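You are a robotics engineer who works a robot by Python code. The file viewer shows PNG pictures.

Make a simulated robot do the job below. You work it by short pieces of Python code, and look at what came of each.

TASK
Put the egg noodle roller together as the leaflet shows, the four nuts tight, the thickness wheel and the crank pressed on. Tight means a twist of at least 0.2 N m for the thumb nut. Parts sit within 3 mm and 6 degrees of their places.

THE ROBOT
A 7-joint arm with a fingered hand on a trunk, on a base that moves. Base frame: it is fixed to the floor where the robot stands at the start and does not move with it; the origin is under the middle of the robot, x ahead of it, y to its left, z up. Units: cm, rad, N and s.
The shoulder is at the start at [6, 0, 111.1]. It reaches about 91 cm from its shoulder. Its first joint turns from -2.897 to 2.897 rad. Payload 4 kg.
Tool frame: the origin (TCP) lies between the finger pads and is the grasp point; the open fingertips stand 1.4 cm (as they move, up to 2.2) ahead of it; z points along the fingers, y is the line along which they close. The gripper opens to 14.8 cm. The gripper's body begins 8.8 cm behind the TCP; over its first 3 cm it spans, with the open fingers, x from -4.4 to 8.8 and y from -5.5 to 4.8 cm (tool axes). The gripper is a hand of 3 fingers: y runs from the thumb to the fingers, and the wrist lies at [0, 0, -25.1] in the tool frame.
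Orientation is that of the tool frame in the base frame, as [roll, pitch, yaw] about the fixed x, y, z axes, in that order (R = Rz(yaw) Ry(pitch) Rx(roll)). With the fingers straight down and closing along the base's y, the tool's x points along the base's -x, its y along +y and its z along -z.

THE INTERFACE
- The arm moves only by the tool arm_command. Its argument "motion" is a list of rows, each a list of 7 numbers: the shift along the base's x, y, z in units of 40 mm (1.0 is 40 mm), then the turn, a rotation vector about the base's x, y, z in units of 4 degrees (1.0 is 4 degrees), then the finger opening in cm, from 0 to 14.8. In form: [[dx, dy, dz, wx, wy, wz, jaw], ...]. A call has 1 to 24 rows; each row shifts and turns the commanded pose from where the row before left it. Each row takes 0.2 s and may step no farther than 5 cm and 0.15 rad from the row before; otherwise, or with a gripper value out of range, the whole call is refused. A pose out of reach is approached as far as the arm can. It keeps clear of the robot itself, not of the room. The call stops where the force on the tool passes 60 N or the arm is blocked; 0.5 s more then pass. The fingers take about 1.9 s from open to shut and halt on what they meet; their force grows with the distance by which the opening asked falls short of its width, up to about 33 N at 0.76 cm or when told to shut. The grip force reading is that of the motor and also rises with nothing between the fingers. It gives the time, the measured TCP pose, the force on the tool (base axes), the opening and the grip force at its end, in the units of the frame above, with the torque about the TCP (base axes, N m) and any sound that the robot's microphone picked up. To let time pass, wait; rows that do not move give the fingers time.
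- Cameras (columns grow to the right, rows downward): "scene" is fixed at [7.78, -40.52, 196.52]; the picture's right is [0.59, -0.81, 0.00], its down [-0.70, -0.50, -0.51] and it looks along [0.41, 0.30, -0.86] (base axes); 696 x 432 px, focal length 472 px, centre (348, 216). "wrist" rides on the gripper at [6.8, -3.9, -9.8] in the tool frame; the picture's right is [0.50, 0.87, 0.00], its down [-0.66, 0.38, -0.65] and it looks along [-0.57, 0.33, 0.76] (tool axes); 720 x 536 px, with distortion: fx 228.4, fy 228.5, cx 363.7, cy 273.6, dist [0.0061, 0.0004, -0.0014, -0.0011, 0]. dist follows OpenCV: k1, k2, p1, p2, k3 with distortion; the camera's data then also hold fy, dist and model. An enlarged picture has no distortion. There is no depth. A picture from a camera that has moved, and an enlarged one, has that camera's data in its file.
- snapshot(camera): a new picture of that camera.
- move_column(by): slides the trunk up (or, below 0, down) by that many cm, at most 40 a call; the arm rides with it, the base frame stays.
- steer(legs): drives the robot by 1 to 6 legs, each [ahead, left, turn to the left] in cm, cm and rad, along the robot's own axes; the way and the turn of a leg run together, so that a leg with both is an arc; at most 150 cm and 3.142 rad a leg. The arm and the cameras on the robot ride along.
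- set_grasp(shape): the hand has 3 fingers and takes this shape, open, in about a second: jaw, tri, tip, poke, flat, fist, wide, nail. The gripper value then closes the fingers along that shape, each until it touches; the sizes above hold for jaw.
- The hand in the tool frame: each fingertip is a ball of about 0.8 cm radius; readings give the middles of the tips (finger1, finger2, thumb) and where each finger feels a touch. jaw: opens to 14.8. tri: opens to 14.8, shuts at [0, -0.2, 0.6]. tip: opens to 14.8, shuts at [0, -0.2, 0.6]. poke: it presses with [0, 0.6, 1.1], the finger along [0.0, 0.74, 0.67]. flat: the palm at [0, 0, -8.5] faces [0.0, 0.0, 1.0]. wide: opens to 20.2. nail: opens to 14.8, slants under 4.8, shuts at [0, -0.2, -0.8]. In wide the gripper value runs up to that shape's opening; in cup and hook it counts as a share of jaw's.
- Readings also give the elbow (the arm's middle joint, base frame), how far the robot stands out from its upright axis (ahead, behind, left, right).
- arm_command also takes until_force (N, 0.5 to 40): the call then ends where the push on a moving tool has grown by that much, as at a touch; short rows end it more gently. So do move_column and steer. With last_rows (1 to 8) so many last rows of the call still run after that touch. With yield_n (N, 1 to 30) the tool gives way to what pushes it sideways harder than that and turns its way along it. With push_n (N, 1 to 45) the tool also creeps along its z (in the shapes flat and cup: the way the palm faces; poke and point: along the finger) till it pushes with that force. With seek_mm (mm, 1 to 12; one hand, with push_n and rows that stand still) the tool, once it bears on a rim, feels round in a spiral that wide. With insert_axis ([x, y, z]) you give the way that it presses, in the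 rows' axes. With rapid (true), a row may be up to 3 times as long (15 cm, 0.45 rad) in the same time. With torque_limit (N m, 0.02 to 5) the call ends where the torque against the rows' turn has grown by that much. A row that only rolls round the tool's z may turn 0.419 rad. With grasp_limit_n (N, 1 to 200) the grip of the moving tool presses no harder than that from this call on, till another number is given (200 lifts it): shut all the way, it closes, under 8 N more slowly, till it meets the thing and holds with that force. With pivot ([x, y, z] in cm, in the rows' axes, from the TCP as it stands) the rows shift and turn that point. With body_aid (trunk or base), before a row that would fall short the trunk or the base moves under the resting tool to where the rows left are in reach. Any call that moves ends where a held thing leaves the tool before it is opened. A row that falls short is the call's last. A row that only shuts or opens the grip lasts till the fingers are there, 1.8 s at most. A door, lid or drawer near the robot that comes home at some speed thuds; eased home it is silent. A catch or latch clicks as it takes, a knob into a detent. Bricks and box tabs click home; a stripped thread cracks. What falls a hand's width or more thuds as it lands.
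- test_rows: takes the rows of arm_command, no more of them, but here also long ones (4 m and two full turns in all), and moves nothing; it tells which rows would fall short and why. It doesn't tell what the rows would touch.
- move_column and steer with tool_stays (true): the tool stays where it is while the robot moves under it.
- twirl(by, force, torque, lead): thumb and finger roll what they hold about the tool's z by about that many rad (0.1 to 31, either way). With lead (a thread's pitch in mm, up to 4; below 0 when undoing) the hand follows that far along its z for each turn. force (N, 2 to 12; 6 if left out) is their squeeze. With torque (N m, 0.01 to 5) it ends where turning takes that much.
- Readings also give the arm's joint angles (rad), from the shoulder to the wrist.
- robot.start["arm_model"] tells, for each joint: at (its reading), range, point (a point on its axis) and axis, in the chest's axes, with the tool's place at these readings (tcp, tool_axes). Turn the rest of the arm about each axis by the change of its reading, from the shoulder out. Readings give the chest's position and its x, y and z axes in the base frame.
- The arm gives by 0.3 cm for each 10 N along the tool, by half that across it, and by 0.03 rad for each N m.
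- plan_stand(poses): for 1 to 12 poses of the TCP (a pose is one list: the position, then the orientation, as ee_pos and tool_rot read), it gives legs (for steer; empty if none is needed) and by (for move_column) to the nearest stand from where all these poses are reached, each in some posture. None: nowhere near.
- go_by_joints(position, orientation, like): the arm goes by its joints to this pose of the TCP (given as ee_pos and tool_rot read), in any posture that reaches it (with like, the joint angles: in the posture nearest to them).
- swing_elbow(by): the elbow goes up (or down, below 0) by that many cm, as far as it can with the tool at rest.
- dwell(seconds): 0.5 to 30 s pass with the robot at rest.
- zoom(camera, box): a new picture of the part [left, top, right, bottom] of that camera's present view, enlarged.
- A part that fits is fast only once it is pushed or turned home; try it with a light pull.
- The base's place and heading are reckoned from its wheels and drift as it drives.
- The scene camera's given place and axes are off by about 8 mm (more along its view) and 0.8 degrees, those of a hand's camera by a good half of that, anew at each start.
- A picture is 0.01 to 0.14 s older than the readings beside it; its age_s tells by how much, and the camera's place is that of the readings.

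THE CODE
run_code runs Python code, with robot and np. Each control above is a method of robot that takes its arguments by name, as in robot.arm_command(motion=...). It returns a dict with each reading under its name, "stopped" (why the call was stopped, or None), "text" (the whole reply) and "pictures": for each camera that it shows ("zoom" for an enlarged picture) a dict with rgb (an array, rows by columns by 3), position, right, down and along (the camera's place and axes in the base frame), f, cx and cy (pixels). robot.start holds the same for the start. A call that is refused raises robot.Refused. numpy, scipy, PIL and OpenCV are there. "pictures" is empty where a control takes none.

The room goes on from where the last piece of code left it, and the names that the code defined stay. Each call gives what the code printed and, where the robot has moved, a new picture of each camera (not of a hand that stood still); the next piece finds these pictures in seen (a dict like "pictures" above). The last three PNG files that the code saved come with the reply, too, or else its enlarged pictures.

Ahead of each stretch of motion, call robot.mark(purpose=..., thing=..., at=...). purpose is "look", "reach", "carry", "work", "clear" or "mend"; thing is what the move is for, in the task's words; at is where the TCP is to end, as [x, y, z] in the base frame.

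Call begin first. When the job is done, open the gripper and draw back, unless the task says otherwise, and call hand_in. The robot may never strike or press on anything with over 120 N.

Request:
begin()

```text
The code runs in /workdir/runs/start0.
clock: 0.0
ee_pos: [24.58, -23.24, 125.3]
tool_rot: [-3.141, 0.0, 3.141]
force: [-0.2, 0.3, -0.9]
ft_torque: [0.0, -0.03, 0.01]
gripper_width: 14.79
gripper_force: 0.1
shape: jaw
fingertips: [[7.05, 4.13, 0.58], [-7.06, 4.03, 0.61], [0.0, -8.14, 0.59]]
joint angles: [-0.093, -0.276, -0.756, 1.691, -0.188, 1.651, -2.231]
elbow: [-0.36, -3.05, 144.05]
trunk travel left (down, up): [-54.6, 4.4]
robot x, y, heading: [0.24, 0.06, 0.003]
stands out: [32.8, 28.5, 32.2, 32.3]
chest position: [-0.11, 0.03, 111.15]
chest axes: [[1.0, 0.0, 0.0], [0.0, 1.0, 0.0], [0.0, 0.0, 1.0]]
at 0 s; pictures: scene, wrist
```

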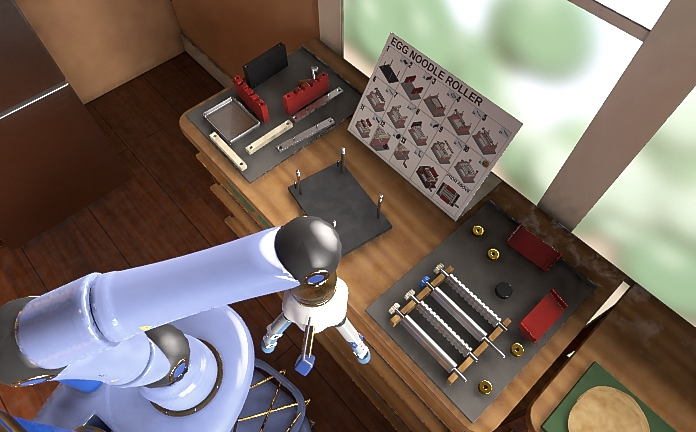

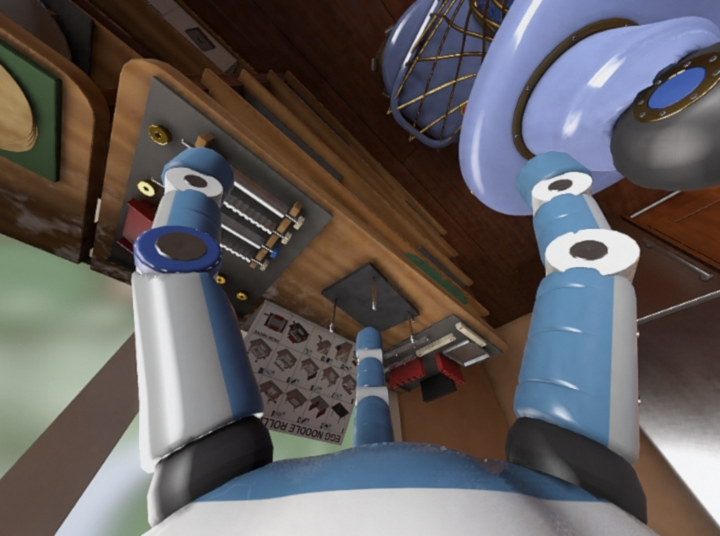

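```python
import json, os
from PIL import Image
print(robot.start.keys())
print({k:(v if k!='pictures' else None) for k,v in robot.start.items()})
def Z(cam,box,name):
    r=robot.zoom(camera=cam,box=box)
    p=r['pictures']['zoom']
    Image.fromarray(p['rgb']).save(name+'.png')
    return p
z=Z('scene',[340,25,530,225],'leaf')
print(z['rgb'].shape,{k:v for k,v in z.items() if k!='rgb'})
z1=Z('scene',[180,35,370,190],'left')
z2=Z('scene',[360,190,610,425],'right')
```

```text
dict_keys(['stopped', 'text', 'clock', 'ee_pos', 'tool_rot', 'force', 'ft_torque', 'gripper_width', 'gripper_force', 'shape', 'fingertips', 'joint angles', 'elbow', 'trunk travel left (down, up)', 'robot x, y, heading', 'stands out', 'chest position', 'chest axes', 'pictures', 'arm_model'])
{'stopped': None, 'text': 'clock: 0.0\nee_pos: [24.58, -23.24, 125.3]\ntool_rot: [-3.141, 0.0, 3.141]\nforce: [-0.2, 0.3, -0.9]\nft_torque: [0.0, -0.03, 0.01]\ngripper_width: 14.79\ngripper_force: 0.1\nshape: jaw\nfingertips: [[7.05, 4.13, 0.58], [-7.06, 4.03, 0.61], [0.0, -8.14, 0.59]]\njoint angles: [-0.093, -0.276, -0.756, 1.691, -0.188, 1.651, -2.231]\nelbow: [-0.36, -3.05, 144.05]\ntrunk travel left (down, up): [-54.6, 4.4]\nrobot x, y, heading: [0.24, 0.06, 0.003]\nstands out: [32.8, 28.5, 32.2, 32.3]\nchest position: [-0.11, 0.03, 111.15]\nchest axes: [[1.0, 0.0, 0.0], [0.0, 1.0, 0.0], [0.0, 0.0, 1.0]]', 'clock': 0.0, 'ee_pos': [24.58, -23.24, 125.3], 'tool_rot': [-3.141, 0.0, 3.141], 'force': [-0.2, 0.3, -0.9], 'ft_torque': [0.0, -0.03, 0.01], 'gripper_width': 14.79, 'gripper_force': 0.1, 'shape': 'jaw', 'fingertips': [[7.05, 4.13, 0.58], [-7.06, 4.03, 0.61], [0.0, -8.14, 0.59]], 'joint angles': [-0.093, -0.276, -0.756, 1.691, -0.188, 1.651, -2.231], 'elbow': [-0.36, -3.05, 144.05], 'trunk travel left (down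, up)': [-54.6, 4.4], 'robot x, y, heading': [0.24, 0.06, 0.003], 'stands out': [32.8, 28.5, 32.2, 32.3], 'chest position': [-0.11, 0.03, 111.15], 'chest axes': [[1.0, 0.0, 0.0], [0.0, 1.0, 0.0], [0.0, 0.0, 1.0]], 'pictures': None, 'arm_model': {'at': [-0.09303, -0.27559, -0.75625, 1.69175, -0.1885, 1.65126, -2.23018], 'range': [[-2.86234, 2.86234], [-1.46608, 2.05949], [-2.56563, 2.56563], [0.03491, 2.56563], [-2.86234, 2.86234], [-2.00713, 2.00713], [-3.00197, 3.00197]], 'point': [[6.0, 0.0, -16.17], [6.0, 0.0, 0.02], [3.27, -0.26, 9.74], [-0.33, -3.11, 33.13], [7.17, -9.79, 37.54], [24.5, -23.22, 39.31], [24.5, -23.22, 32.31]], 'axis': [[0.0, 0.0, -1.0], [-0.0928, 0.9957, 0.0], [-0.2708, -0.0253, 0.9623], [0.5899, 0.7856, 0.1867], [0.7878, -0.6107, 0.0803], [0.6126, 0.7904, 0.0], [0.0, 0.0, -1.0]], 'slides': [False, False, False, False, False, False, False], 'tcp': [24.5, -23.22, 14.24], 'tool_axes': [[-1.0, 0.0, 0.0], [0.0, 1.0, 0.0], [0.0, 0.0, -1.0]]}}
(432, 696, 3) {'position': array([  7.78, -40.52, 196.52]), 'right': array([ 0.5853, -0.8108,  0.    ]), 'down': array([-0.6994, -0.5048, -0.506 ]), 'along': array([ 0.4103,  0.2962, -0.8625]), 'f': 1018.7, 'cx': 160.1, 'cy': 412.6, 'age_s': 0.041}
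at 0 s; pictures: leaf.png, left.png, right.png
```

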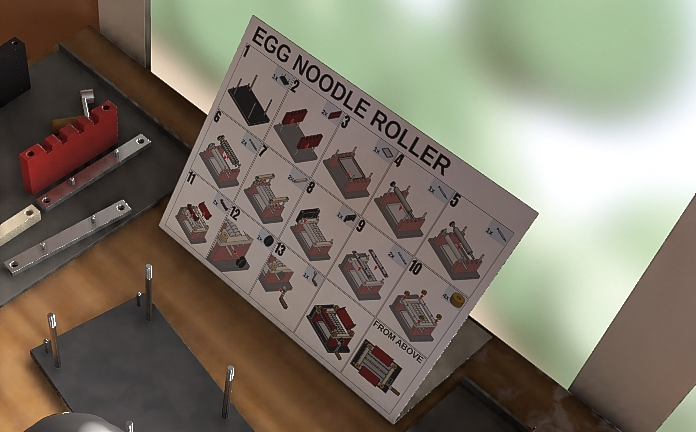

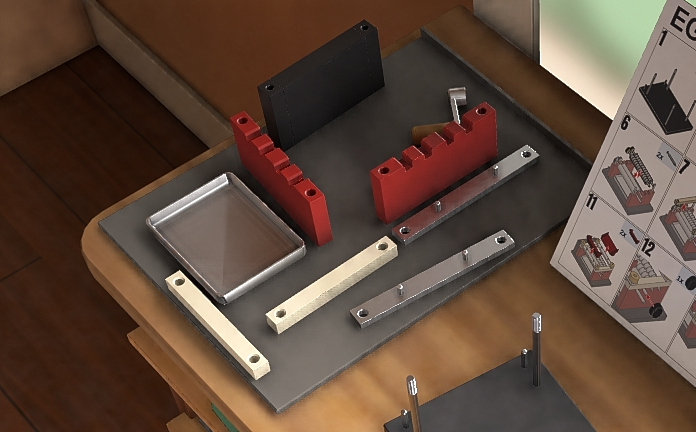

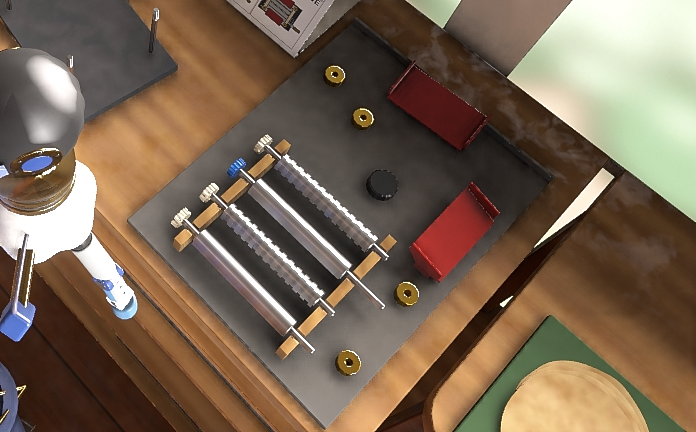

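```python
import cv2
def mosaic(cam,box,k=6):
    # returns image in scale k of the box, plus camera
    x0,y0,x1,y1=box
    out=np.zeros((int((y1-y0)*k),int((x1-x0)*k),3),np.uint8)
    w,h=116,72
    f0,cx0,cy0=472,348,216
    base=None
    for yy in np.arange(y0,y1,h-4):
        for xx in np.arange(x0,x1,w-4):
            xa=min(xx,696-w); ya=min(yy,432-h)
            p=robot.zoom(camera=cam,box=[float(xa),float(ya),float(xa+w),float(ya+h)])['pictures']['zoom']
            s=p['f']/F0
            # pixel u in zoom -> U in base: (u-cx)/s+CX0
            a=k/s
            M=np.array([[a,0,(-p['cx']/s+CX0-x0)*k],[0,a,(-p['cy']/s+CY0-y0)*k]])
            im=cv2.warpAffine(p['rgb'],M,(out.shape[1],out.shape[0]),flags=cv2.INTER_LINEAR)
            mk=cv2.warpAffine(np.ones(p['rgb'].shape[:2],np.uint8)*255,M,(out.shape[1],out.shape[0]))
            mk=cv2.erode(mk,np.ones((5,5),np.uint8))>250
            out[mk]=im[mk]
    return out
S=robot.start['pictures']['scene']
print({k:v for k,v in S.items() if k!='rgb'})
W=robot.start['pictures']['wrist']
print({k:v for k,v in W.items() if k!='rgb'})
F0,CX0,CY0=S['f'],S['cx'],S['cy']
p=robot.zoom(camera='scene',box=[340,25,456,97])['pictures']['zoom']
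print({k:v for k,v in p.items() if k!='rgb'})
leaf=mosaic('scene',(340,25,530,225))
Image.fromarray(leaf).save('leafm.png')
```

```text
{'position': array([  7.78, -40.52, 196.52]), 'right': array([ 0.5853, -0.8108,  0.    ]), 'down': array([-0.6994, -0.5048, -0.506 ]), 'along': array([ 0.4103,  0.2962, -0.8625]), 'f': 471.6, 'cx': 348.0, 'cy': 216.0, 'age_s': 0.041}
{'position': array([ 17.63, -27.24, 135.12]), 'right': array([-0.4981,  0.8671, -0.    ]), 'down': array([0.6562, 0.3771, 0.6535]), 'along': array([ 0.5667,  0.3256, -0.7568]), 'f': 228.4, 'cx': 363.7, 'cy': 273.6, 'fy': 228.5, 'dist': array([ 0.0061,  0.0004, -0.0014, -0.0011,  0.    ]), 'model': 'radial', 'age_s': 0.048}
{'position': array([  7.78, -40.52, 196.52]), 'right': array([ 0.5853, -0.8108,  0.    ]), 'down': array([-0.6994, -0.5048, -0.506 ]), 'along': array([ 0.4103,  0.2962, -0.8625]), 'f': 2829.7, 'cx': 48.0, 'cy': 1146.0, 'age_s': 0.041}
at 0 s; pictures: leafm.png
```

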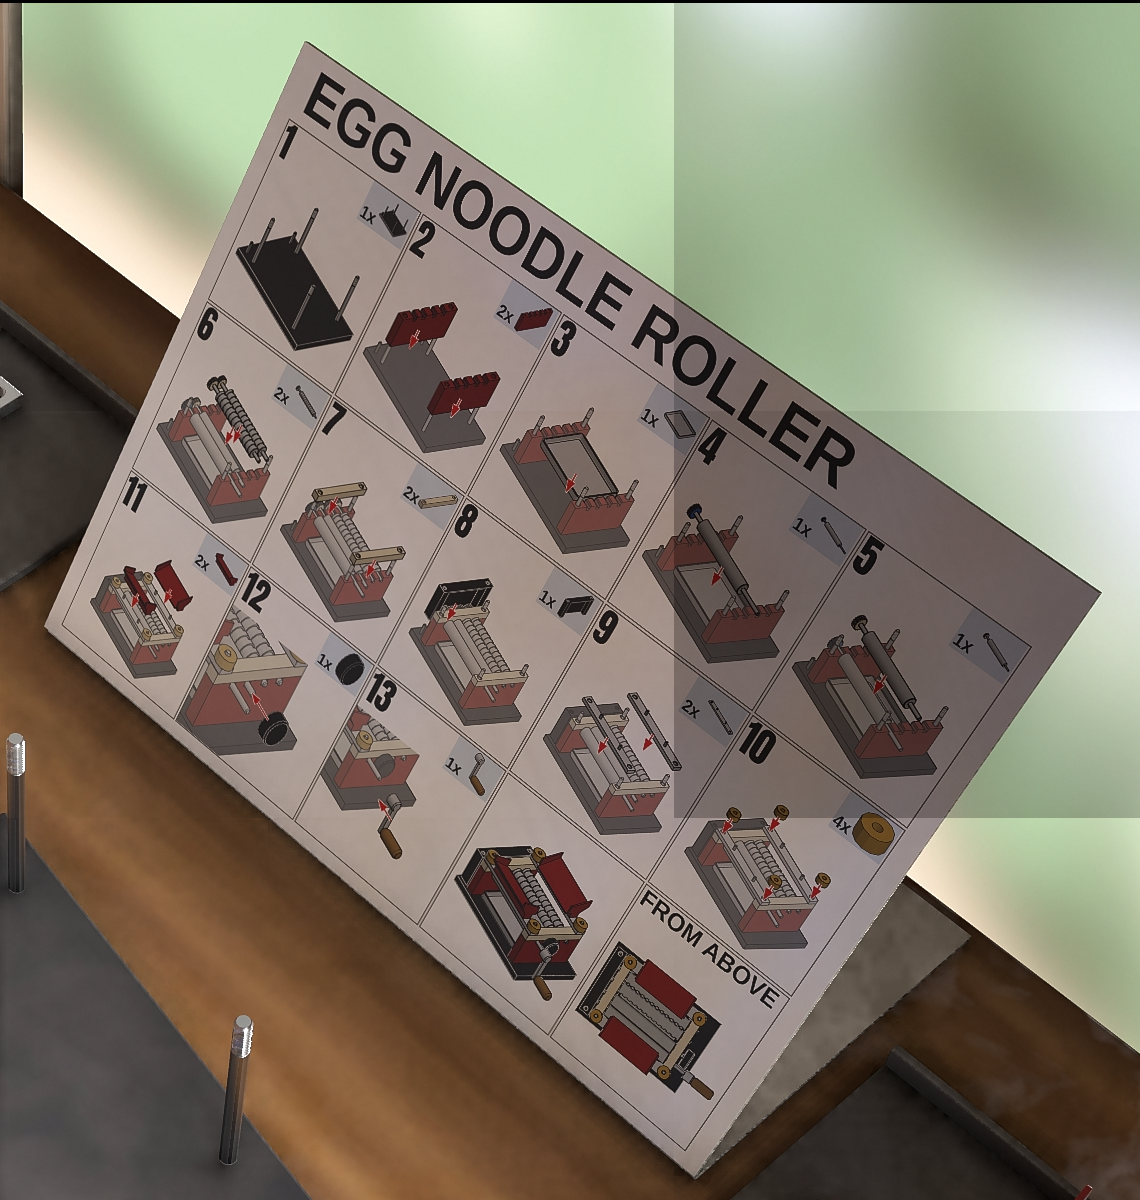

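```python
src=np.float32([[306,41],[1101,593],[697,1177],[45,630]])
Wd,Hd=2500,1800
H=cv2.getPerspectiveTransform(src,np.float32([[0,0],[Wd,0],[Wd,Hd],[0,Hd]]))
rect=cv2.warpPerspective(leaf,H,(Wd,Hd),flags=cv2.INTER_CUBIC)
rect=np.clip(rect.astype(float)*1.5,0,255).astype(np.uint8)
Image.fromarray(rect[220:780]).save('r1.png')
Image.fromarray(rect[730:1290]).save('r2.png')
Image.fromarray(rect[1240:1800]).save('r3.png')
```

```text
at 0 s; pictures: none, as the robot has not moved
```

View /workdir/runs/start0/r1.png

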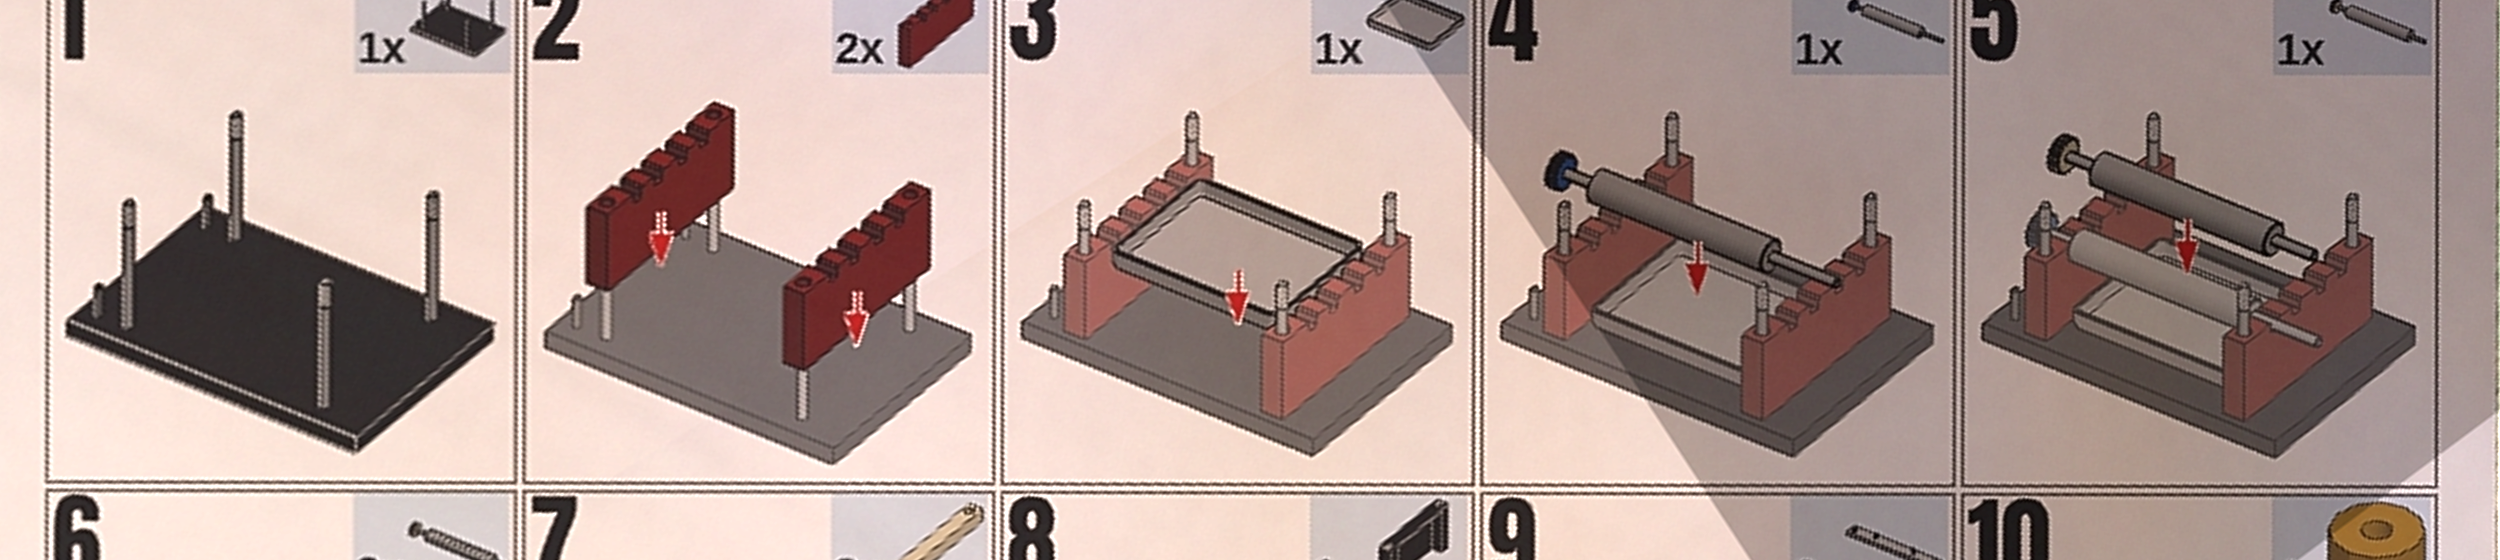

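View /workdir/runs/start0/r2.png

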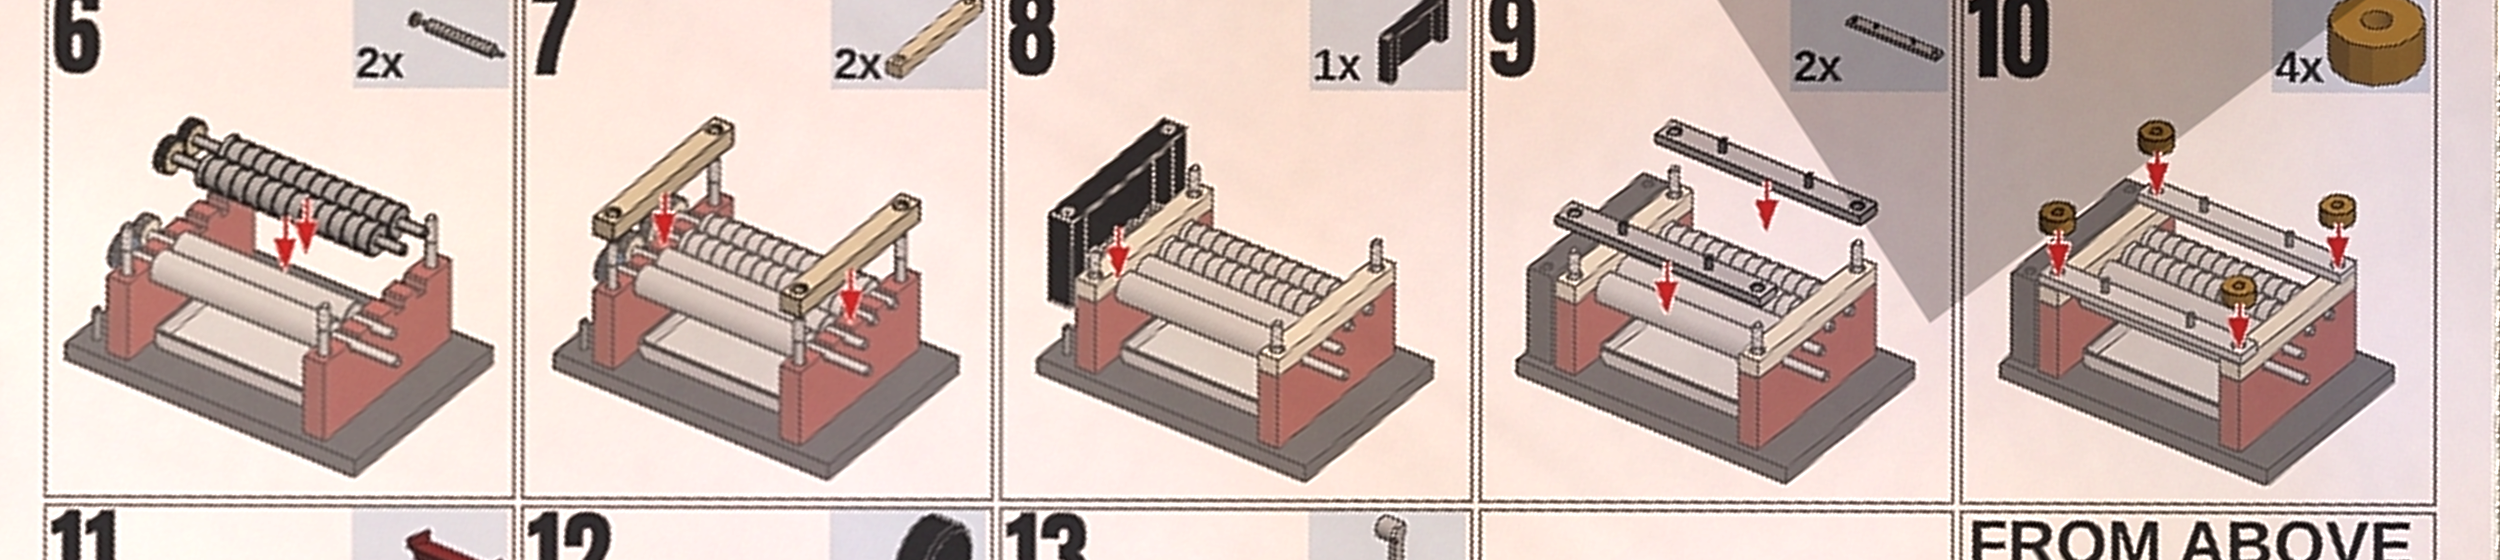

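View /workdir/runs/start0/r3.png

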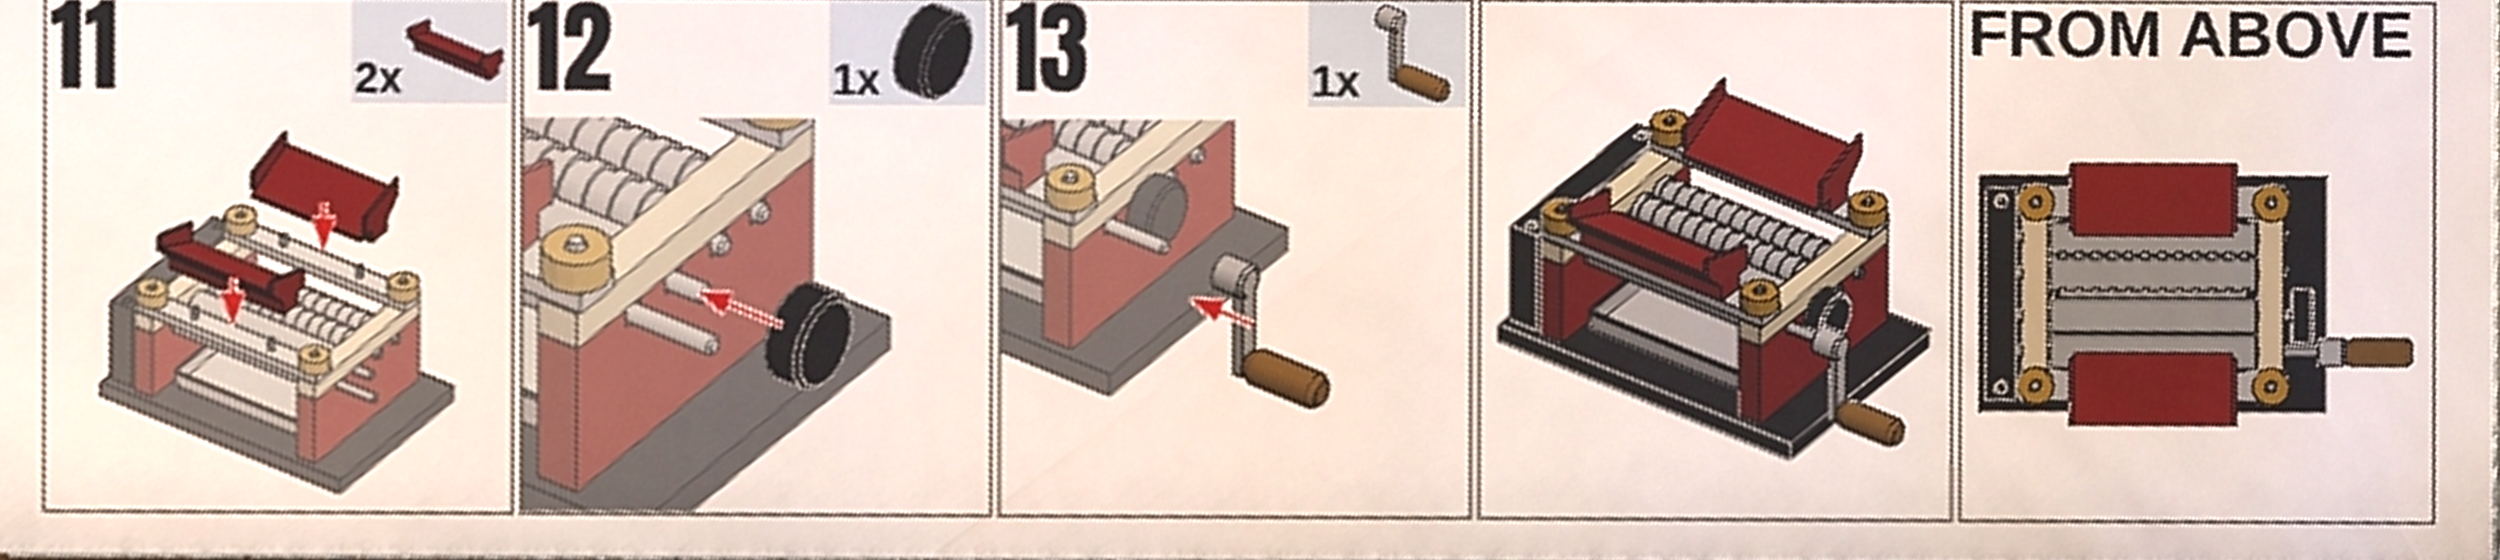

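```python
import time
ML=mosaic('scene',(180,35,370,190)); Image.fromarray(ML).save('ML.png')
MB=mosaic('scene',(280,140,400,260)); Image.fromarray(MB).save('MB.png')
MR=mosaic('scene',(360,190,610,425)); Image.fromarray(MR).save('MR.png')
```

```text
at 0 s; pictures: ML.png, MB.png, MR.png
```

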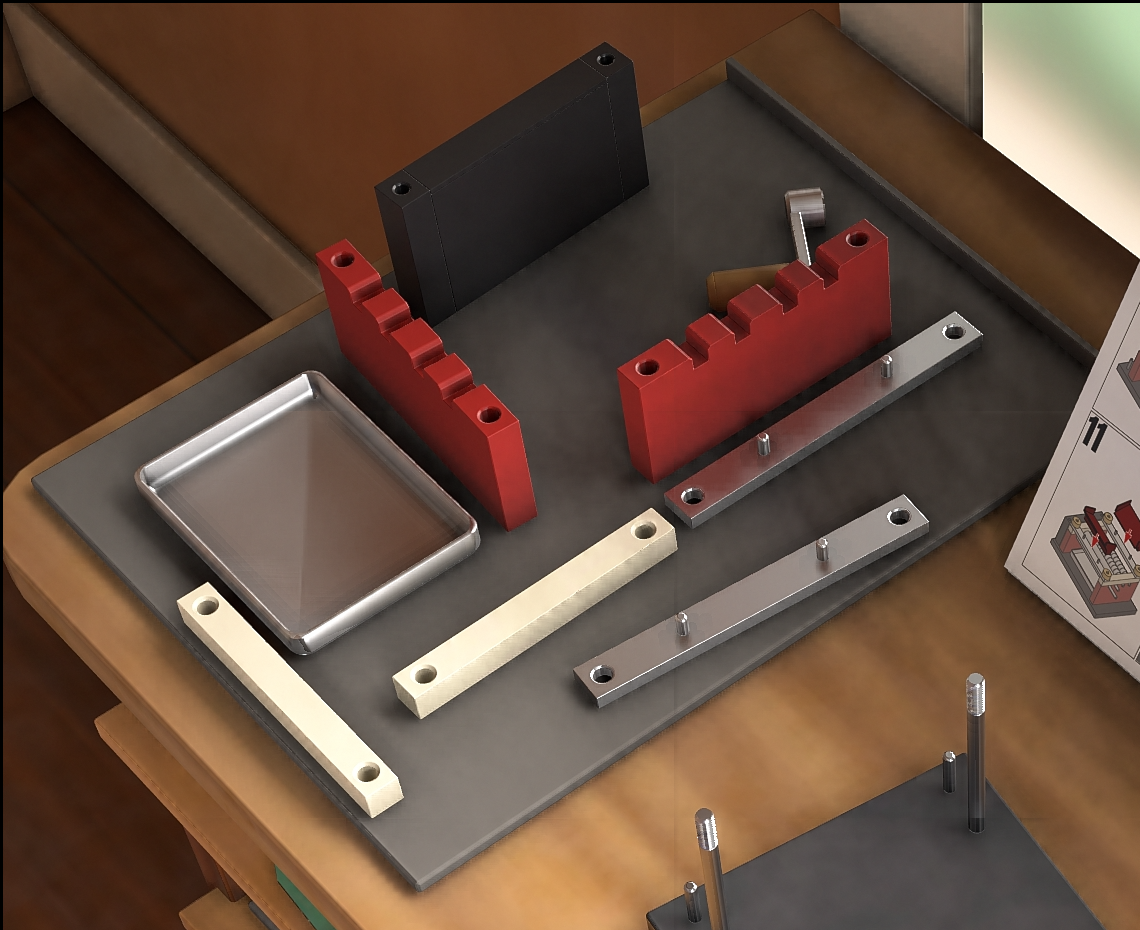

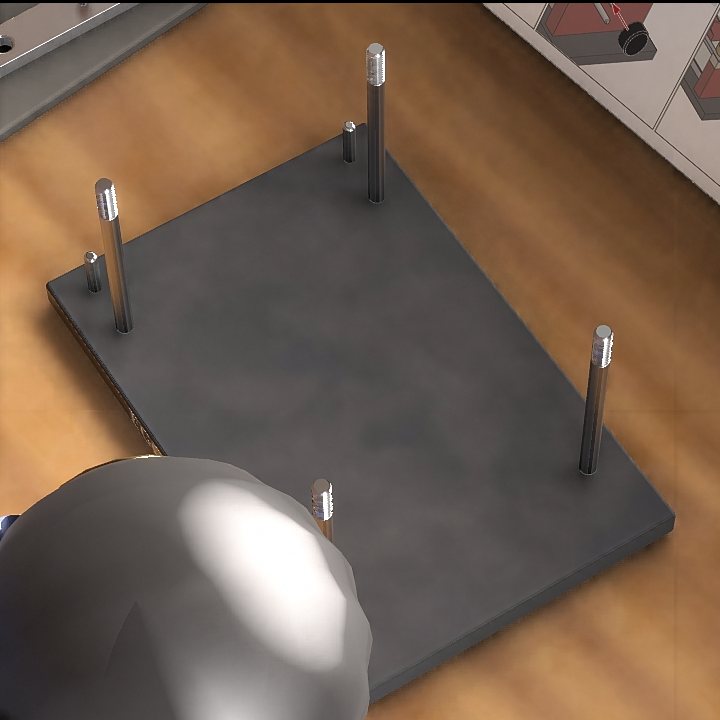

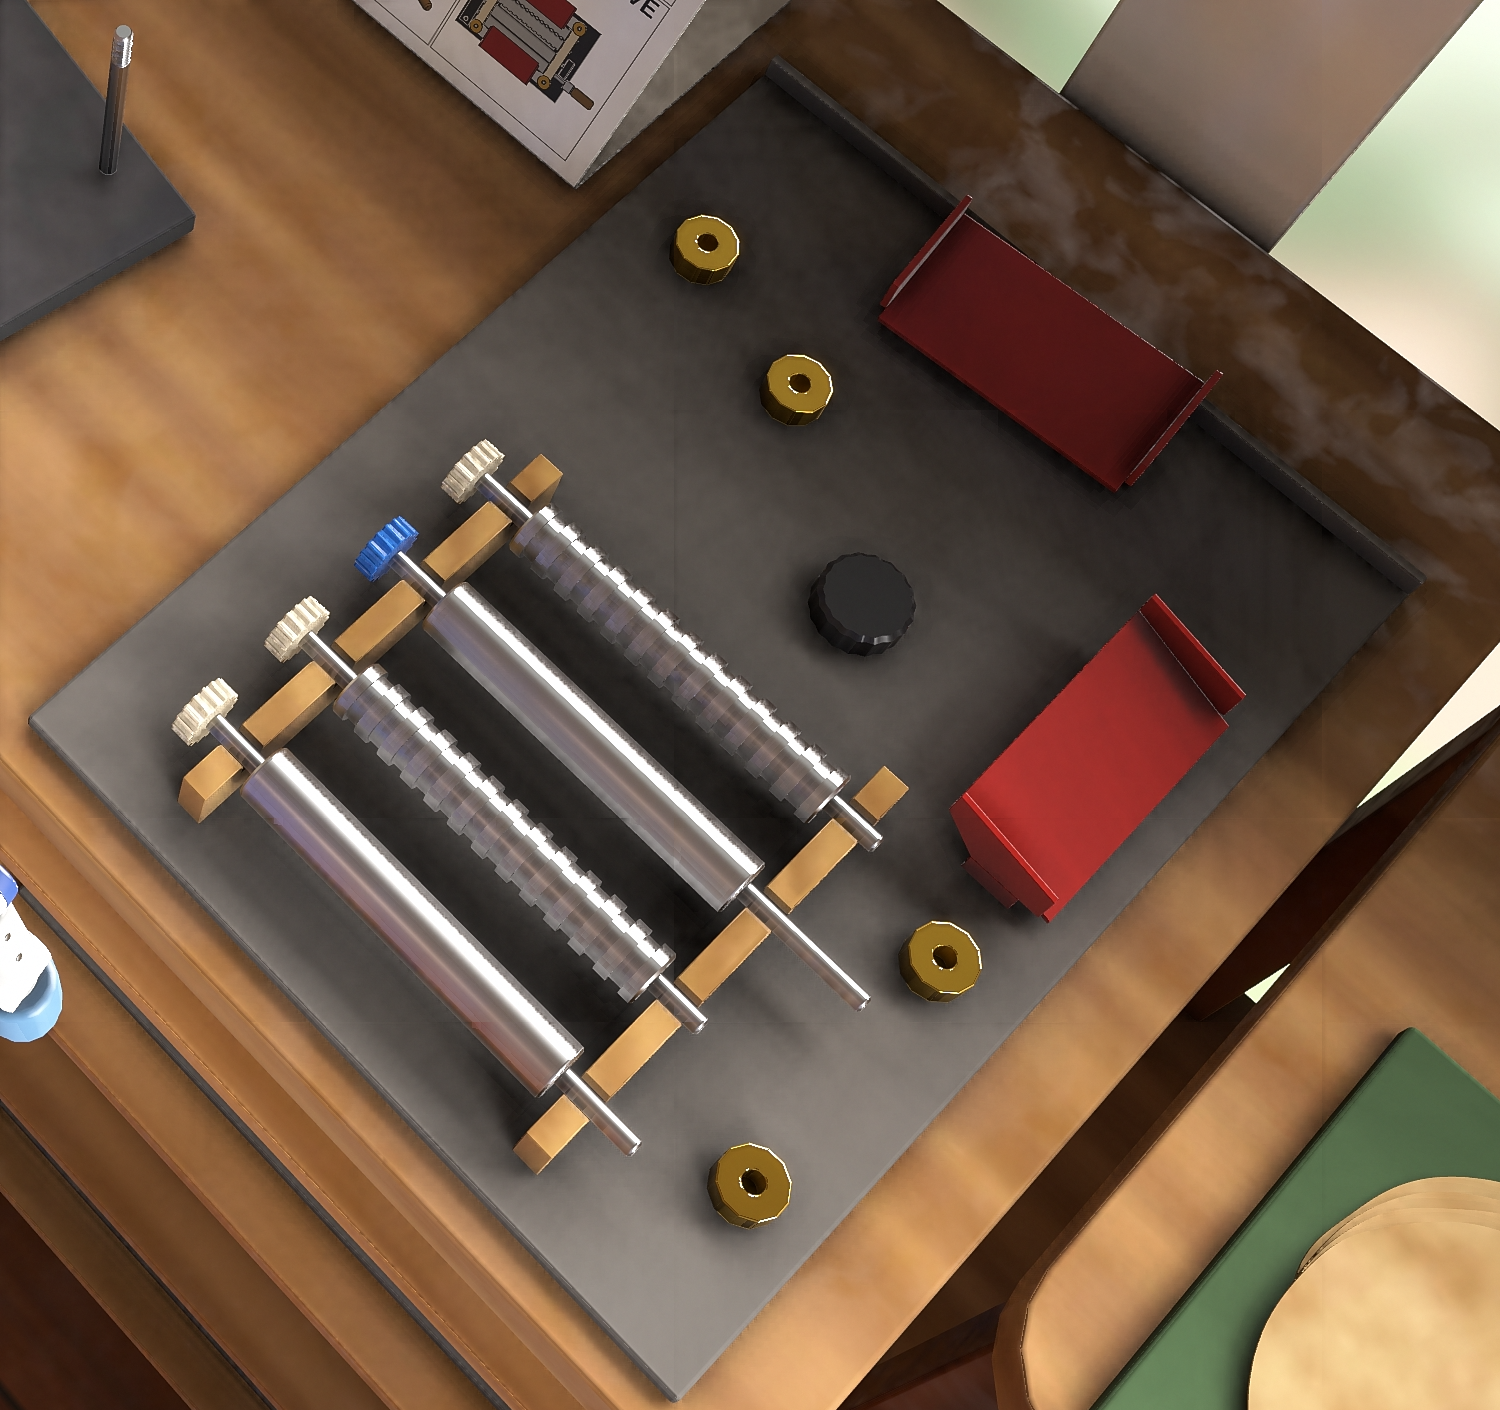

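```python
zw1=Z('wrist',[310,255,430,345],'w1')
zw2=Z('wrist',[380,310,510,410],'w2')
zw3=Z('wrist',[110,70,340,320],'w3')
for z in (zw1,zw2,zw3): print(z['rgb'].shape,{k:v for k,v in z.items() if k!='rgb'})
```

```text
(540, 720, 3) {'position': array([ 17.63, -27.24, 135.12]), 'right': array([-0.4981,  0.8671, -0.    ]), 'down': array([0.6562, 0.3771, 0.6535]), 'along': array([ 0.5667,  0.3256, -0.7568]), 'f': 1369.8, 'cx': 321.8, 'cy': 111.4, 'age_s': 0.048}
(540, 720, 3) {'position': array([ 17.63, -27.24, 135.12]), 'right': array([-0.4981,  0.8671, -0.    ]), 'down': array([0.6562, 0.3771, 0.6535]), 'along': array([ 0.5667,  0.3256, -0.7568]), 'f': 1233.1, 'cx': -79.1, 'cy': -196.5, 'age_s': 0.048}
(540, 720, 3) {'position': array([ 17.63, -27.24, 135.12]), 'right': array([-0.4981,  0.8671, -0.    ]), 'down': array([0.6562, 0.3771, 0.6535]), 'along': array([ 0.5667,  0.3256, -0.7568]), 'f': 497.2, 'cx': 658.3, 'cy': 438.8, 'age_s': 0.048}
at 0 s; pictures: w1.png, w2.png, w3.png
```

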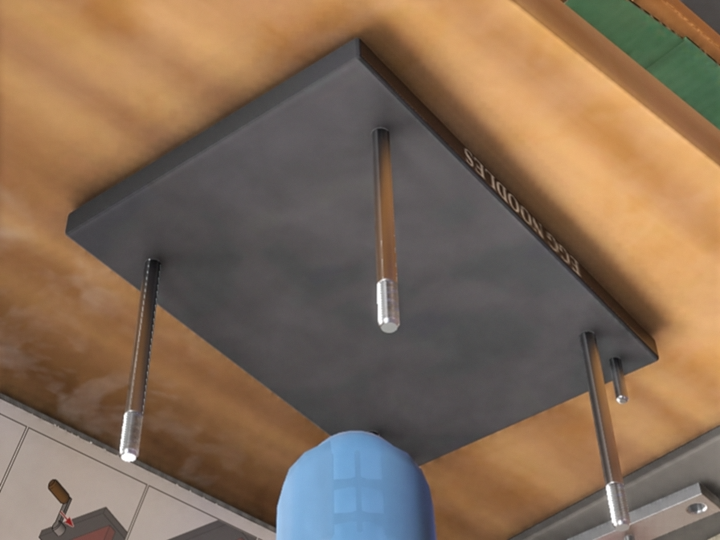

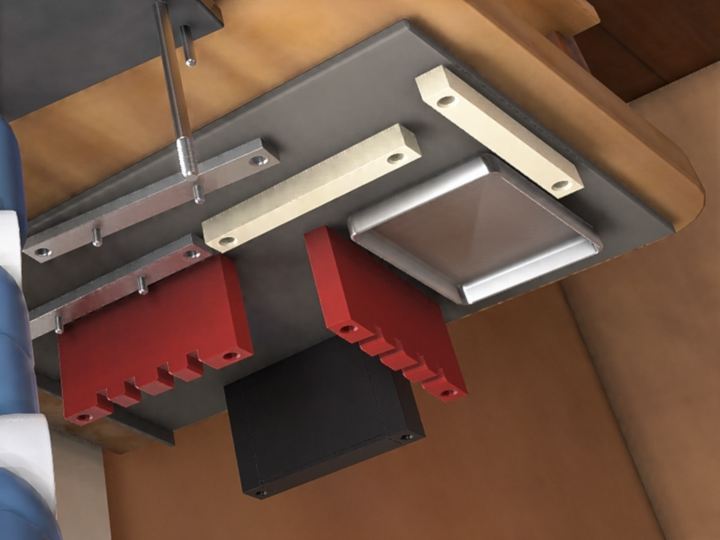

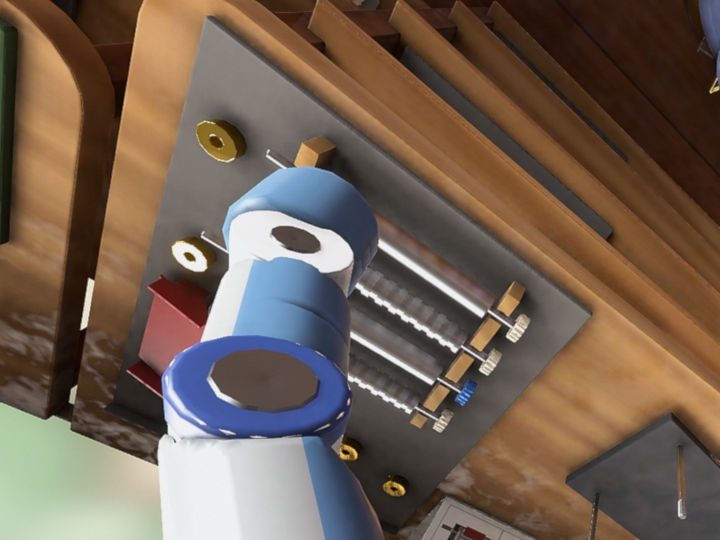

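```python
from scipy.spatial.transform import Rotation as Rot
from scipy.optimize import least_squares
np.set_printoptions(precision=2,suppress=True,linewidth=150)
def cam(p):
    return {k:(np.array(v,float) if k in('position','right','down','along') else v) for k,v in p.items() if k!='rgb'}
def mcam(box,k=6):
    c=cam(S); c['f']=F0*k; c['cx']=(CX0-box[0])*k; c['cy']=(CY0-box[1])*k; return c
def ray(c,uv):
    x=(uv[0]-c['cx'])/c['f']; y=(uv[1]-c['cy'])/c.get('fy',c['f'])
    if 'dist' in c and c['dist'] is not None:
        K=np.array([[c['f'],0,c['cx']],[0,c.get('fy',c['f']),c['cy']],[0,0,1]])
        x,y=cv2.undistortPoints(np.array([[uv]],float),K,np.array(c['dist'],float))[0,0]
    d=x*np.array(c['right'])+y*np.array(c['down'])+np.array(c['along'])
    return np.array(c['position'],float),d/np.linalg.norm(d)
def onz(c,uv,z):
    o,d=ray(c,uv); return o+d*(z-o[2])/d[2]
def proj(c,P):
    v=np.atleast_2d(P)-c['position']
    x=v@c['right']/(v@c['along']); y=v@c['down']/(v@c['along'])
    if 'dist' in c and c['dist'] is not None:
        k1,k2,p1,p2,k3=c['dist']; r2=x*x+y*y; g=1+k1*r2+k2*r2*r2
        x,y=x*g+2*p1*x*y+p2*(r2+2*x*x), y*g+p1*(r2+2*y*y)+2*p2*x*y
    r=np.stack([c['cx']+c['f']*x,c['cy']+c.get('fy',c['f'])*y],1)
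    return r[0] if np.ndim(P)==1 else r
def tri(*obs):
    A=np.zeros((3,3));b=np.zeros(3);L=[]
    for c,uv in obs:
        o,d=ray(c,uv); M=np.eye(3)-np.outer(d,d); A+=M;b+=M@o;L.append((o,M))
    P=np.linalg.solve(A,b); return P,[round(float(np.linalg.norm(M@(P-o))),2) for o,M in L]
cL=mcam((180,35));cB=mcam((280,140));cR=mcam((360,190))
c1,c2,c3=cam(zw1),cam(zw2),cam(zw3)
obs0={'postNR_top':((cB,(322,485)),(c1,(389,327))),
'postFR_top':((cB,(603,331)),(c1,(128,457))),
'postNL_top':((cB,(105,185)),(c1,(621,521))),
'postFR_bot':((cB,(588,469)),(c1,(152,262))),
'postNL_bot':((cB,(124,328)),(c1,(588,336))),
'pinN_top':((cB,(91,256)),(c1,(622,400))),
'cornFR':((cB,(674,517)),(c1,(66,233))),
'cornNL':((cB,(47,286)),(c1,(658,359))),
'capA_1':((cL,(368,771)),(c2,(445,101))),
'capA_2':((cL,(206,605)),(c2,(561,185))),
'capB_1':((cL,(425,675)),(c2,(395,157))),
'capB_2':((cL,(645,530)),(c2,(226,241))),
'barA_1':((cL,(602,674)),(c2,(258,160))),
'barA_2':((cL,(899,516)),(c2,(43,252))),
'barB_1':((cL,(692,496)),(c2,(193,254))),
'sideA_1':((cL,(489,414)),(c2,(347,329))),
'sideA_2':((cL,(342,260)),(c2,(449,393))),
'sideB_1':((cL,(647,367)),(c2,(231,356))),
'sideB_2':((cL,(858,239)),(c2,(85,417))),
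'cover_1':((cL,(401,188)),(c2,(407,437))),
'cover_2':((cL,(606,60)),(c2,(261,493))),
'matL_c':((cL,(420,886)),(c2,(405,21))),
'nut4':((cR,(753,1182)),(c3,(216,141))),
'nut3':((cR,(944,957)),(c3,(189,255))),
'nut1':((cR,(707,242)),(c3,(394,487))),
'matR_c1':((cR,(678,1396)),(c3,(207,17))),
'matR_c2':((cR,(31,719)),(c3,(590,314))),
}
for k,o in obs0.items(): print(k,*tri(*o))
```

```text
postNR_top [ 49.18  -6.47 103.2 ] [0.11, 0.11]
postFR_top [ 61.49 -11.09 102.78] [0.13, 0.13]
postNL_top [ 55.71   9.33 102.43] [0.02, 0.02]
postFR_bot [ 61.19 -11.24  92.53] [0.14, 0.14]
postNL_bot [55.04  8.82 93.02] [0.03, 0.03]
pinN_top [56.21 11.35 95.  ] [0.04, 0.04]
cornFR [ 61.41 -15.41  92.48] [0.2, 0.2]
cornNL [54.92 13.04 92.77] [0.07, 0.07]
capA_1 [53.71 28.3  92.81] [0.19, 0.19]
capA_2 [56.59 41.24 92.62] [0.23, 0.23]
capB_1 [59.39 29.93 92.76] [0.18, 0.18]
capB_2 [72.16 27.3  92.72] [0.14, 0.14]
barA_1 [64.54 23.73 92.1 ] [0.12, 0.12]
barA_2 [80.49 18.44 91.95] [0.05, 0.05]
barB_1 [75.62 27.38 91.95] [0.08, 0.08]
sideA_1 [70.47 34.66 97.54] [0.2, 0.2]
sideA_2 [74.03 47.28 97.44] [0.22, 0.22]
sideB_1 [77.08 30.56 97.56] [0.14, 0.14]
sideB_2 [89.88 27.77 97.39] [0.07, 0.07]
cover_1 [78.43 47.06 98.85] [0.19, 0.19]
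cover_2 [91.48 44.92 98.77] [0.16, 0.16]
matL_c [51.09 23.35 90.88] [0.13, 0.13]
nut4 [ 40.84 -52.81  91.51] [0.21, 0.21]
nut3 [ 51.94 -54.77  91.76] [0.18, 0.18]
nut1 [ 73.46 -33.52  91.81] [0.13, 0.13]
matR_c1 [ 33.43 -54.26  89.82] [0.17, 0.17]
matR_c2 [ 39.61 -22.23  91.93] [0.24, 0.24]
at 0 s; pictures: none, as the robot has not moved
```

```python
def corr(c,dp,dr):
    c=dict(c); R=Rot.from_rotvec(dr).as_matrix()
    c['position']=np.array(c['position'])+dp
    for k in('right','down','along'): c[k]=R@np.array(c[k])
    return c
names=list(obs0); X0=np.array([tri(*obs0[k])[0] for k in names])
ix={k:i for i,k in enumerate(names)}
def res(x):
    P=x[12:].reshape(-1,3); r=[]
    for k in names:
        (ca,ua),(cb,ub)=obs0[k]
        r+=list((proj(corr(ca,x[0:3],x[3:6]),P[ix[k]])-ua)/1.5)
        r+=list((proj(corr(cb,x[6:9],x[9:12]),P[ix[k]])-ub)/1.5)
    r+=list(x[0:3]/.6)+list(x[3:6]/.01)+list(x[6:9]/.3)+list(x[9:12]/.005)
    for g in (['postNR_top','postFR_top','postNL_top'],['postFR_bot','postNL_bot','cornFR','cornNL'],['capA_1','capA_2','capB_1','capB_2'],['barA_1','barA_2','barB_1'],['sideA_1','sideA_2','sideB_1','sideB_2'],['cover_1','cover_2'],['nut1','nut3','nut4'],['matL_c','matR_c1','matR_c2']):
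        z=np.array([P[ix[k],2] for k in g]); r+=list((z-z.mean())/.02)
    for a,b in(('postFR_top','postFR_bot'),('postNL_top','postNL_bot')): r+=list((P[ix[a],:2]-P[ix[b],:2])/.03)
    return np.array(r)
s=least_squares(res,np.r_[np.zeros(12),X0.ravel()],loss='soft_l1')
print(s.x[:3],np.degrees(s.x[3:6]),s.x[6:9],np.degrees(s.x[9:12]),s.cost)
P0={k:s.x[12:].reshape(-1,3)[ix[k]] for k in names}
for k in names: print(k,P0[k])
for a,b in [('capA_1','capA_2'),('capB_1','capB_2'),('barA_1','barA_2'),('sideA_1','sideA_2'),('sideB_1','sideB_2'),('cover_1','cover_2'),('postNR_top','postFR_top'),('postNR_top','postNL_top')]:
    d=P0[b]-P0[a]; print(a,np.linalg.norm(d).round(2),np.degrees(np.arctan2(d[1],d[0])).round(1))
SC=s.x[:6].copy()
FULL=mosaic('scene',(150,0,696,432),k=4); cF=mcam((150,0),4)
def ortho(img,c,z,xr,yr,ppc=12):
    # up = +x, left = +y
    xs=np.arange(xr[1],xr[0],-1/ppc); ys=np.arange(yr[1],yr[0],-1/ppc)
    Y,X=np.meshgrid(ys,xs); uv=proj(c,np.stack([X.ravel(),Y.ravel(),np.full(X.size,z)],1)).astype(np.float32)
    return cv2.remap(img,uv[:,0].reshape(X.shape),uv[:,1].reshape(X.shape),cv2.INTER_LINEAR)
o=ortho(FULL,corr(cF,SC[:3],SC[3:]),91.5,(20,110),(-75,65),10).copy()
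for x in range(20,111,10):
    cv2.line(o,(0,(110-x)*10),(1400,(110-x)*10),(0,255,255),1); cv2.putText(o,str(x),(2,(110-x)*10-2),0,.5,(255,255,0),1)
for y in range(-70,66,10):
    cv2.line(o,((65-y)*10,0),((65-y)*10,900),(0,255,255),1); cv2.putText(o,str(y),((65-y)*10+2,14),0,.5,(255,255,0),1)
Image.fromarray(o).save('map.png')
```

```text
[-0.29  0.42  0.02] [ 0.16 -0.49 -0.23] [ 0.07 -0.09 -0.01] [ 0.29 -0.34  0.08] 9.62994140164313
postNR_top [ 50.41  -5.58 102.44]
postFR_top [ 62.6  -10.5  102.44]
postNL_top [ 56.65  10.15 102.43]
postFR_bot [ 62.59 -10.5   91.85]
postNL_bot [56.64 10.17 91.86]
pinN_top [57.56 12.55 94.32]
cornFR [ 62.71 -14.8   91.86]
cornNL [56.37 14.4  91.86]
capA_1 [54.87 29.59 92.42]
capA_2 [57.72 42.56 92.42]
capB_1 [60.62 31.22 92.42]
capB_2 [73.62 28.56 92.42]
barA_1 [65.91 24.98 91.69]
barA_2 [82.04 19.51 91.69]
barB_1 [77.12 28.59 91.69]
sideA_1 [71.69 35.82 97.51]
sideA_2 [75.28 48.54 97.52]
sideB_1 [78.44 31.7  97.52]
sideB_2 [91.3  28.76 97.51]
cover_1 [79.65 48.21 99.05]
cover_2 [92.85 46.03 99.05]
matL_c [52.23 24.56 90.44]
nut4 [ 41.13 -52.29  92.  ]
nut3 [ 52.37 -54.37  92.  ]
nut1 [ 74.27 -33.17  92.  ]
matR_c1 [ 33.72 -53.63  90.44]
matR_c2 [ 40.78 -21.57  90.44]
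capA_1 13.29 77.6
capB_1 13.26 -11.6
barA_1 17.03 -18.7
sideA_1 13.21 74.3
sideB_1 13.19 -12.9
cover_1 13.37 -9.4
postNR_top 13.14 -21.9
postNR_top 16.93 68.4
at 0 s; pictures: map.png
```

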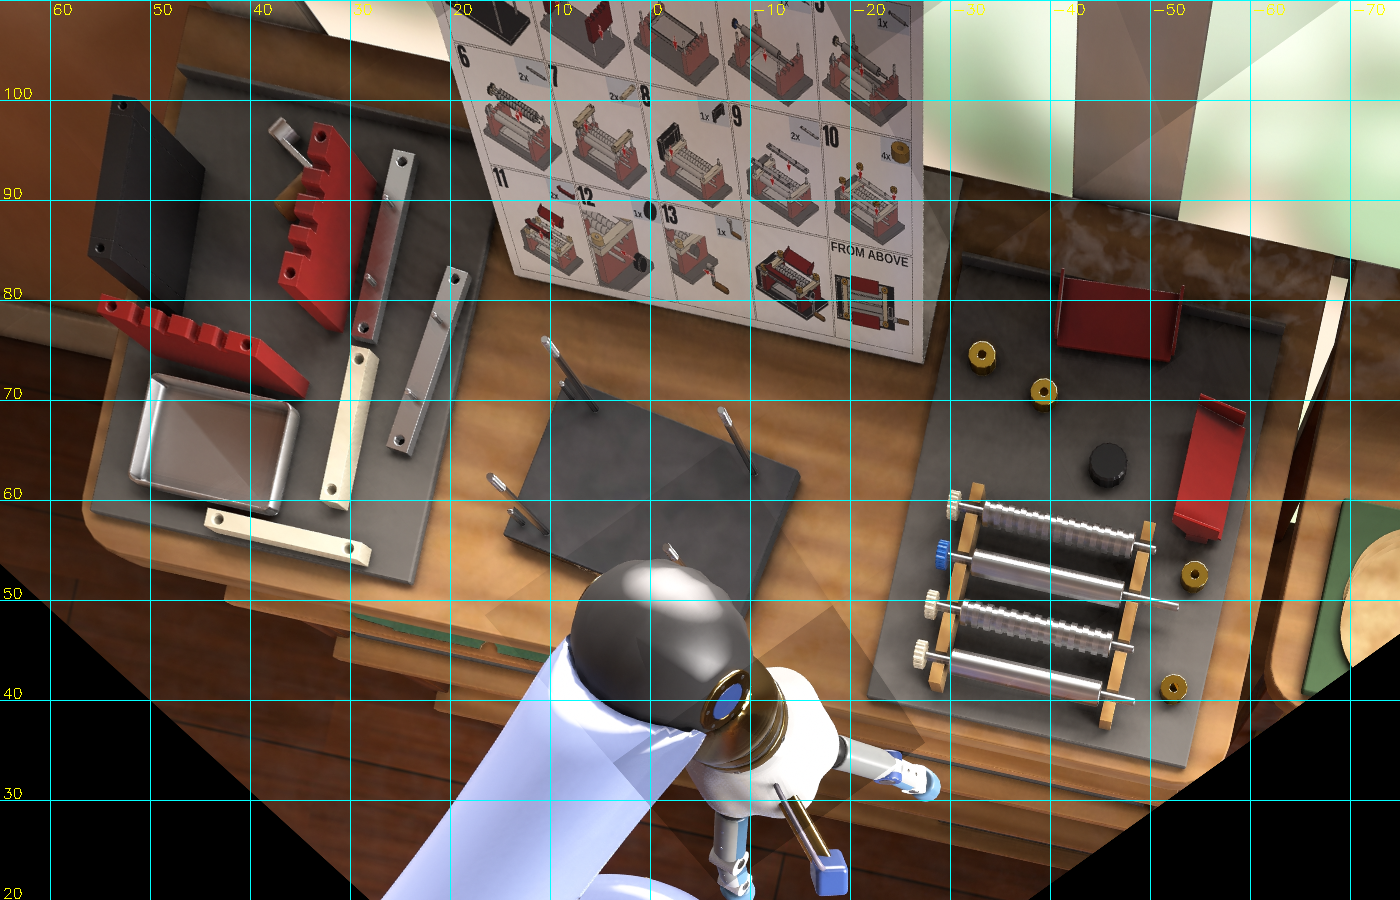

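```python
AM=robot.start['arm_model']
qa=np.array(AM['at']);QR=np.array(AM['range']);PT=np.array(AM['point']);AX=np.array(AM['axis']);AX/=np.linalg.norm(AX,axis=1)[:,None]
T0=np.array(AM['tcp']);R0=np.array(AM['tool_axes']).T
def fk(q,full=False):
    R=np.eye(3);t=np.zeros(3);pts=[];axs=[]
    for i in range(7):
        pts.append(R@PT[i]+t);axs.append(R@AX[i])
        Ri=Rot.from_rotvec(AX[i]*(q[i]-qa[i])).as_matrix()
        t=R@(PT[i]-Ri@PT[i])+t; R=R@Ri
    return (R@T0+t,R@R0,np.array(pts),np.array(axs)) if full else (R@T0+t,R@R0)
print(fk(np.zeros(7),True))
def Rdown(psi):
    a=np.radians(psi); y=np.array([np.cos(a),np.sin(a),0]); z=np.array([0,0,-1.]); return np.stack([np.cross(y,z),y,z],1)
def rpy(R): return Rot.from_matrix(R).as_euler('xyz')
def Rof(e): return Rot.from_euler('xyz',e).as_matrix()
def pose(p,R): return [float(v) for v in list(p)+list(rpy(R))]
for nm,ps in {'left':[pose([86,47,98],Rdown(80)),pose([93,35,92],Rdown(0)),pose([60,0,97],Rdown(68))],
  'right':[pose([74,-33,92],Rdown(0)),pose([78,-46,93],Rdown(0)),pose([60,0,97],Rdown(68))],
  'both':[pose([86,47,98],Rdown(80)),pose([93,35,92],Rdown(0)),pose([57,-40,93],Rdown(-12))]}.items():
    print(nm,robot.plan_stand(poses=ps))
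a=Z('wrist',[360,0,600,220],'b1'); b=Z('scene',[130,290,360,432],'b2')
```

```text
(array([ 6.  , -0.01, 91.08]), array([[-0., -1.,  0.],
       [ 1., -0., -0.],
       [ 0.,  0.,  1.]]), array([[  6.  ,   0.  , -16.17],
       [  6.  ,   0.  ,   0.02],
       [  6.01,  -0.01,  10.12],
       [  9.66,  -0.  ,  33.67],
       [  6.  ,  -0.  ,  44.02],
       [  6.  ,  -0.  ,  66.01],
       [  6.  ,  -0.01,  73.01]]), array([[ 0.,  0., -1.],
       [ 0.,  1.,  0.],
       [ 0., -0.,  1.],
       [ 0.,  1.,  0.],
       [ 0., -0.,  1.],
       [-0.,  1.,  0.],
       [ 0., -0.,  1.]]))
left {'stopped': None, 'text': 'legs: None\nby: None', 'legs': None, 'by': None, 'pictures': {}}
right {'stopped': None, 'text': 'legs: None\nby: None', 'legs': None, 'by': None, 'pictures': {}}
both {'stopped': None, 'text': 'legs: None\nby: None', 'legs': None, 'by': None, 'pictures': {}}
at 0 s; pictures: scene, wrist, b1.png, b2.png
```

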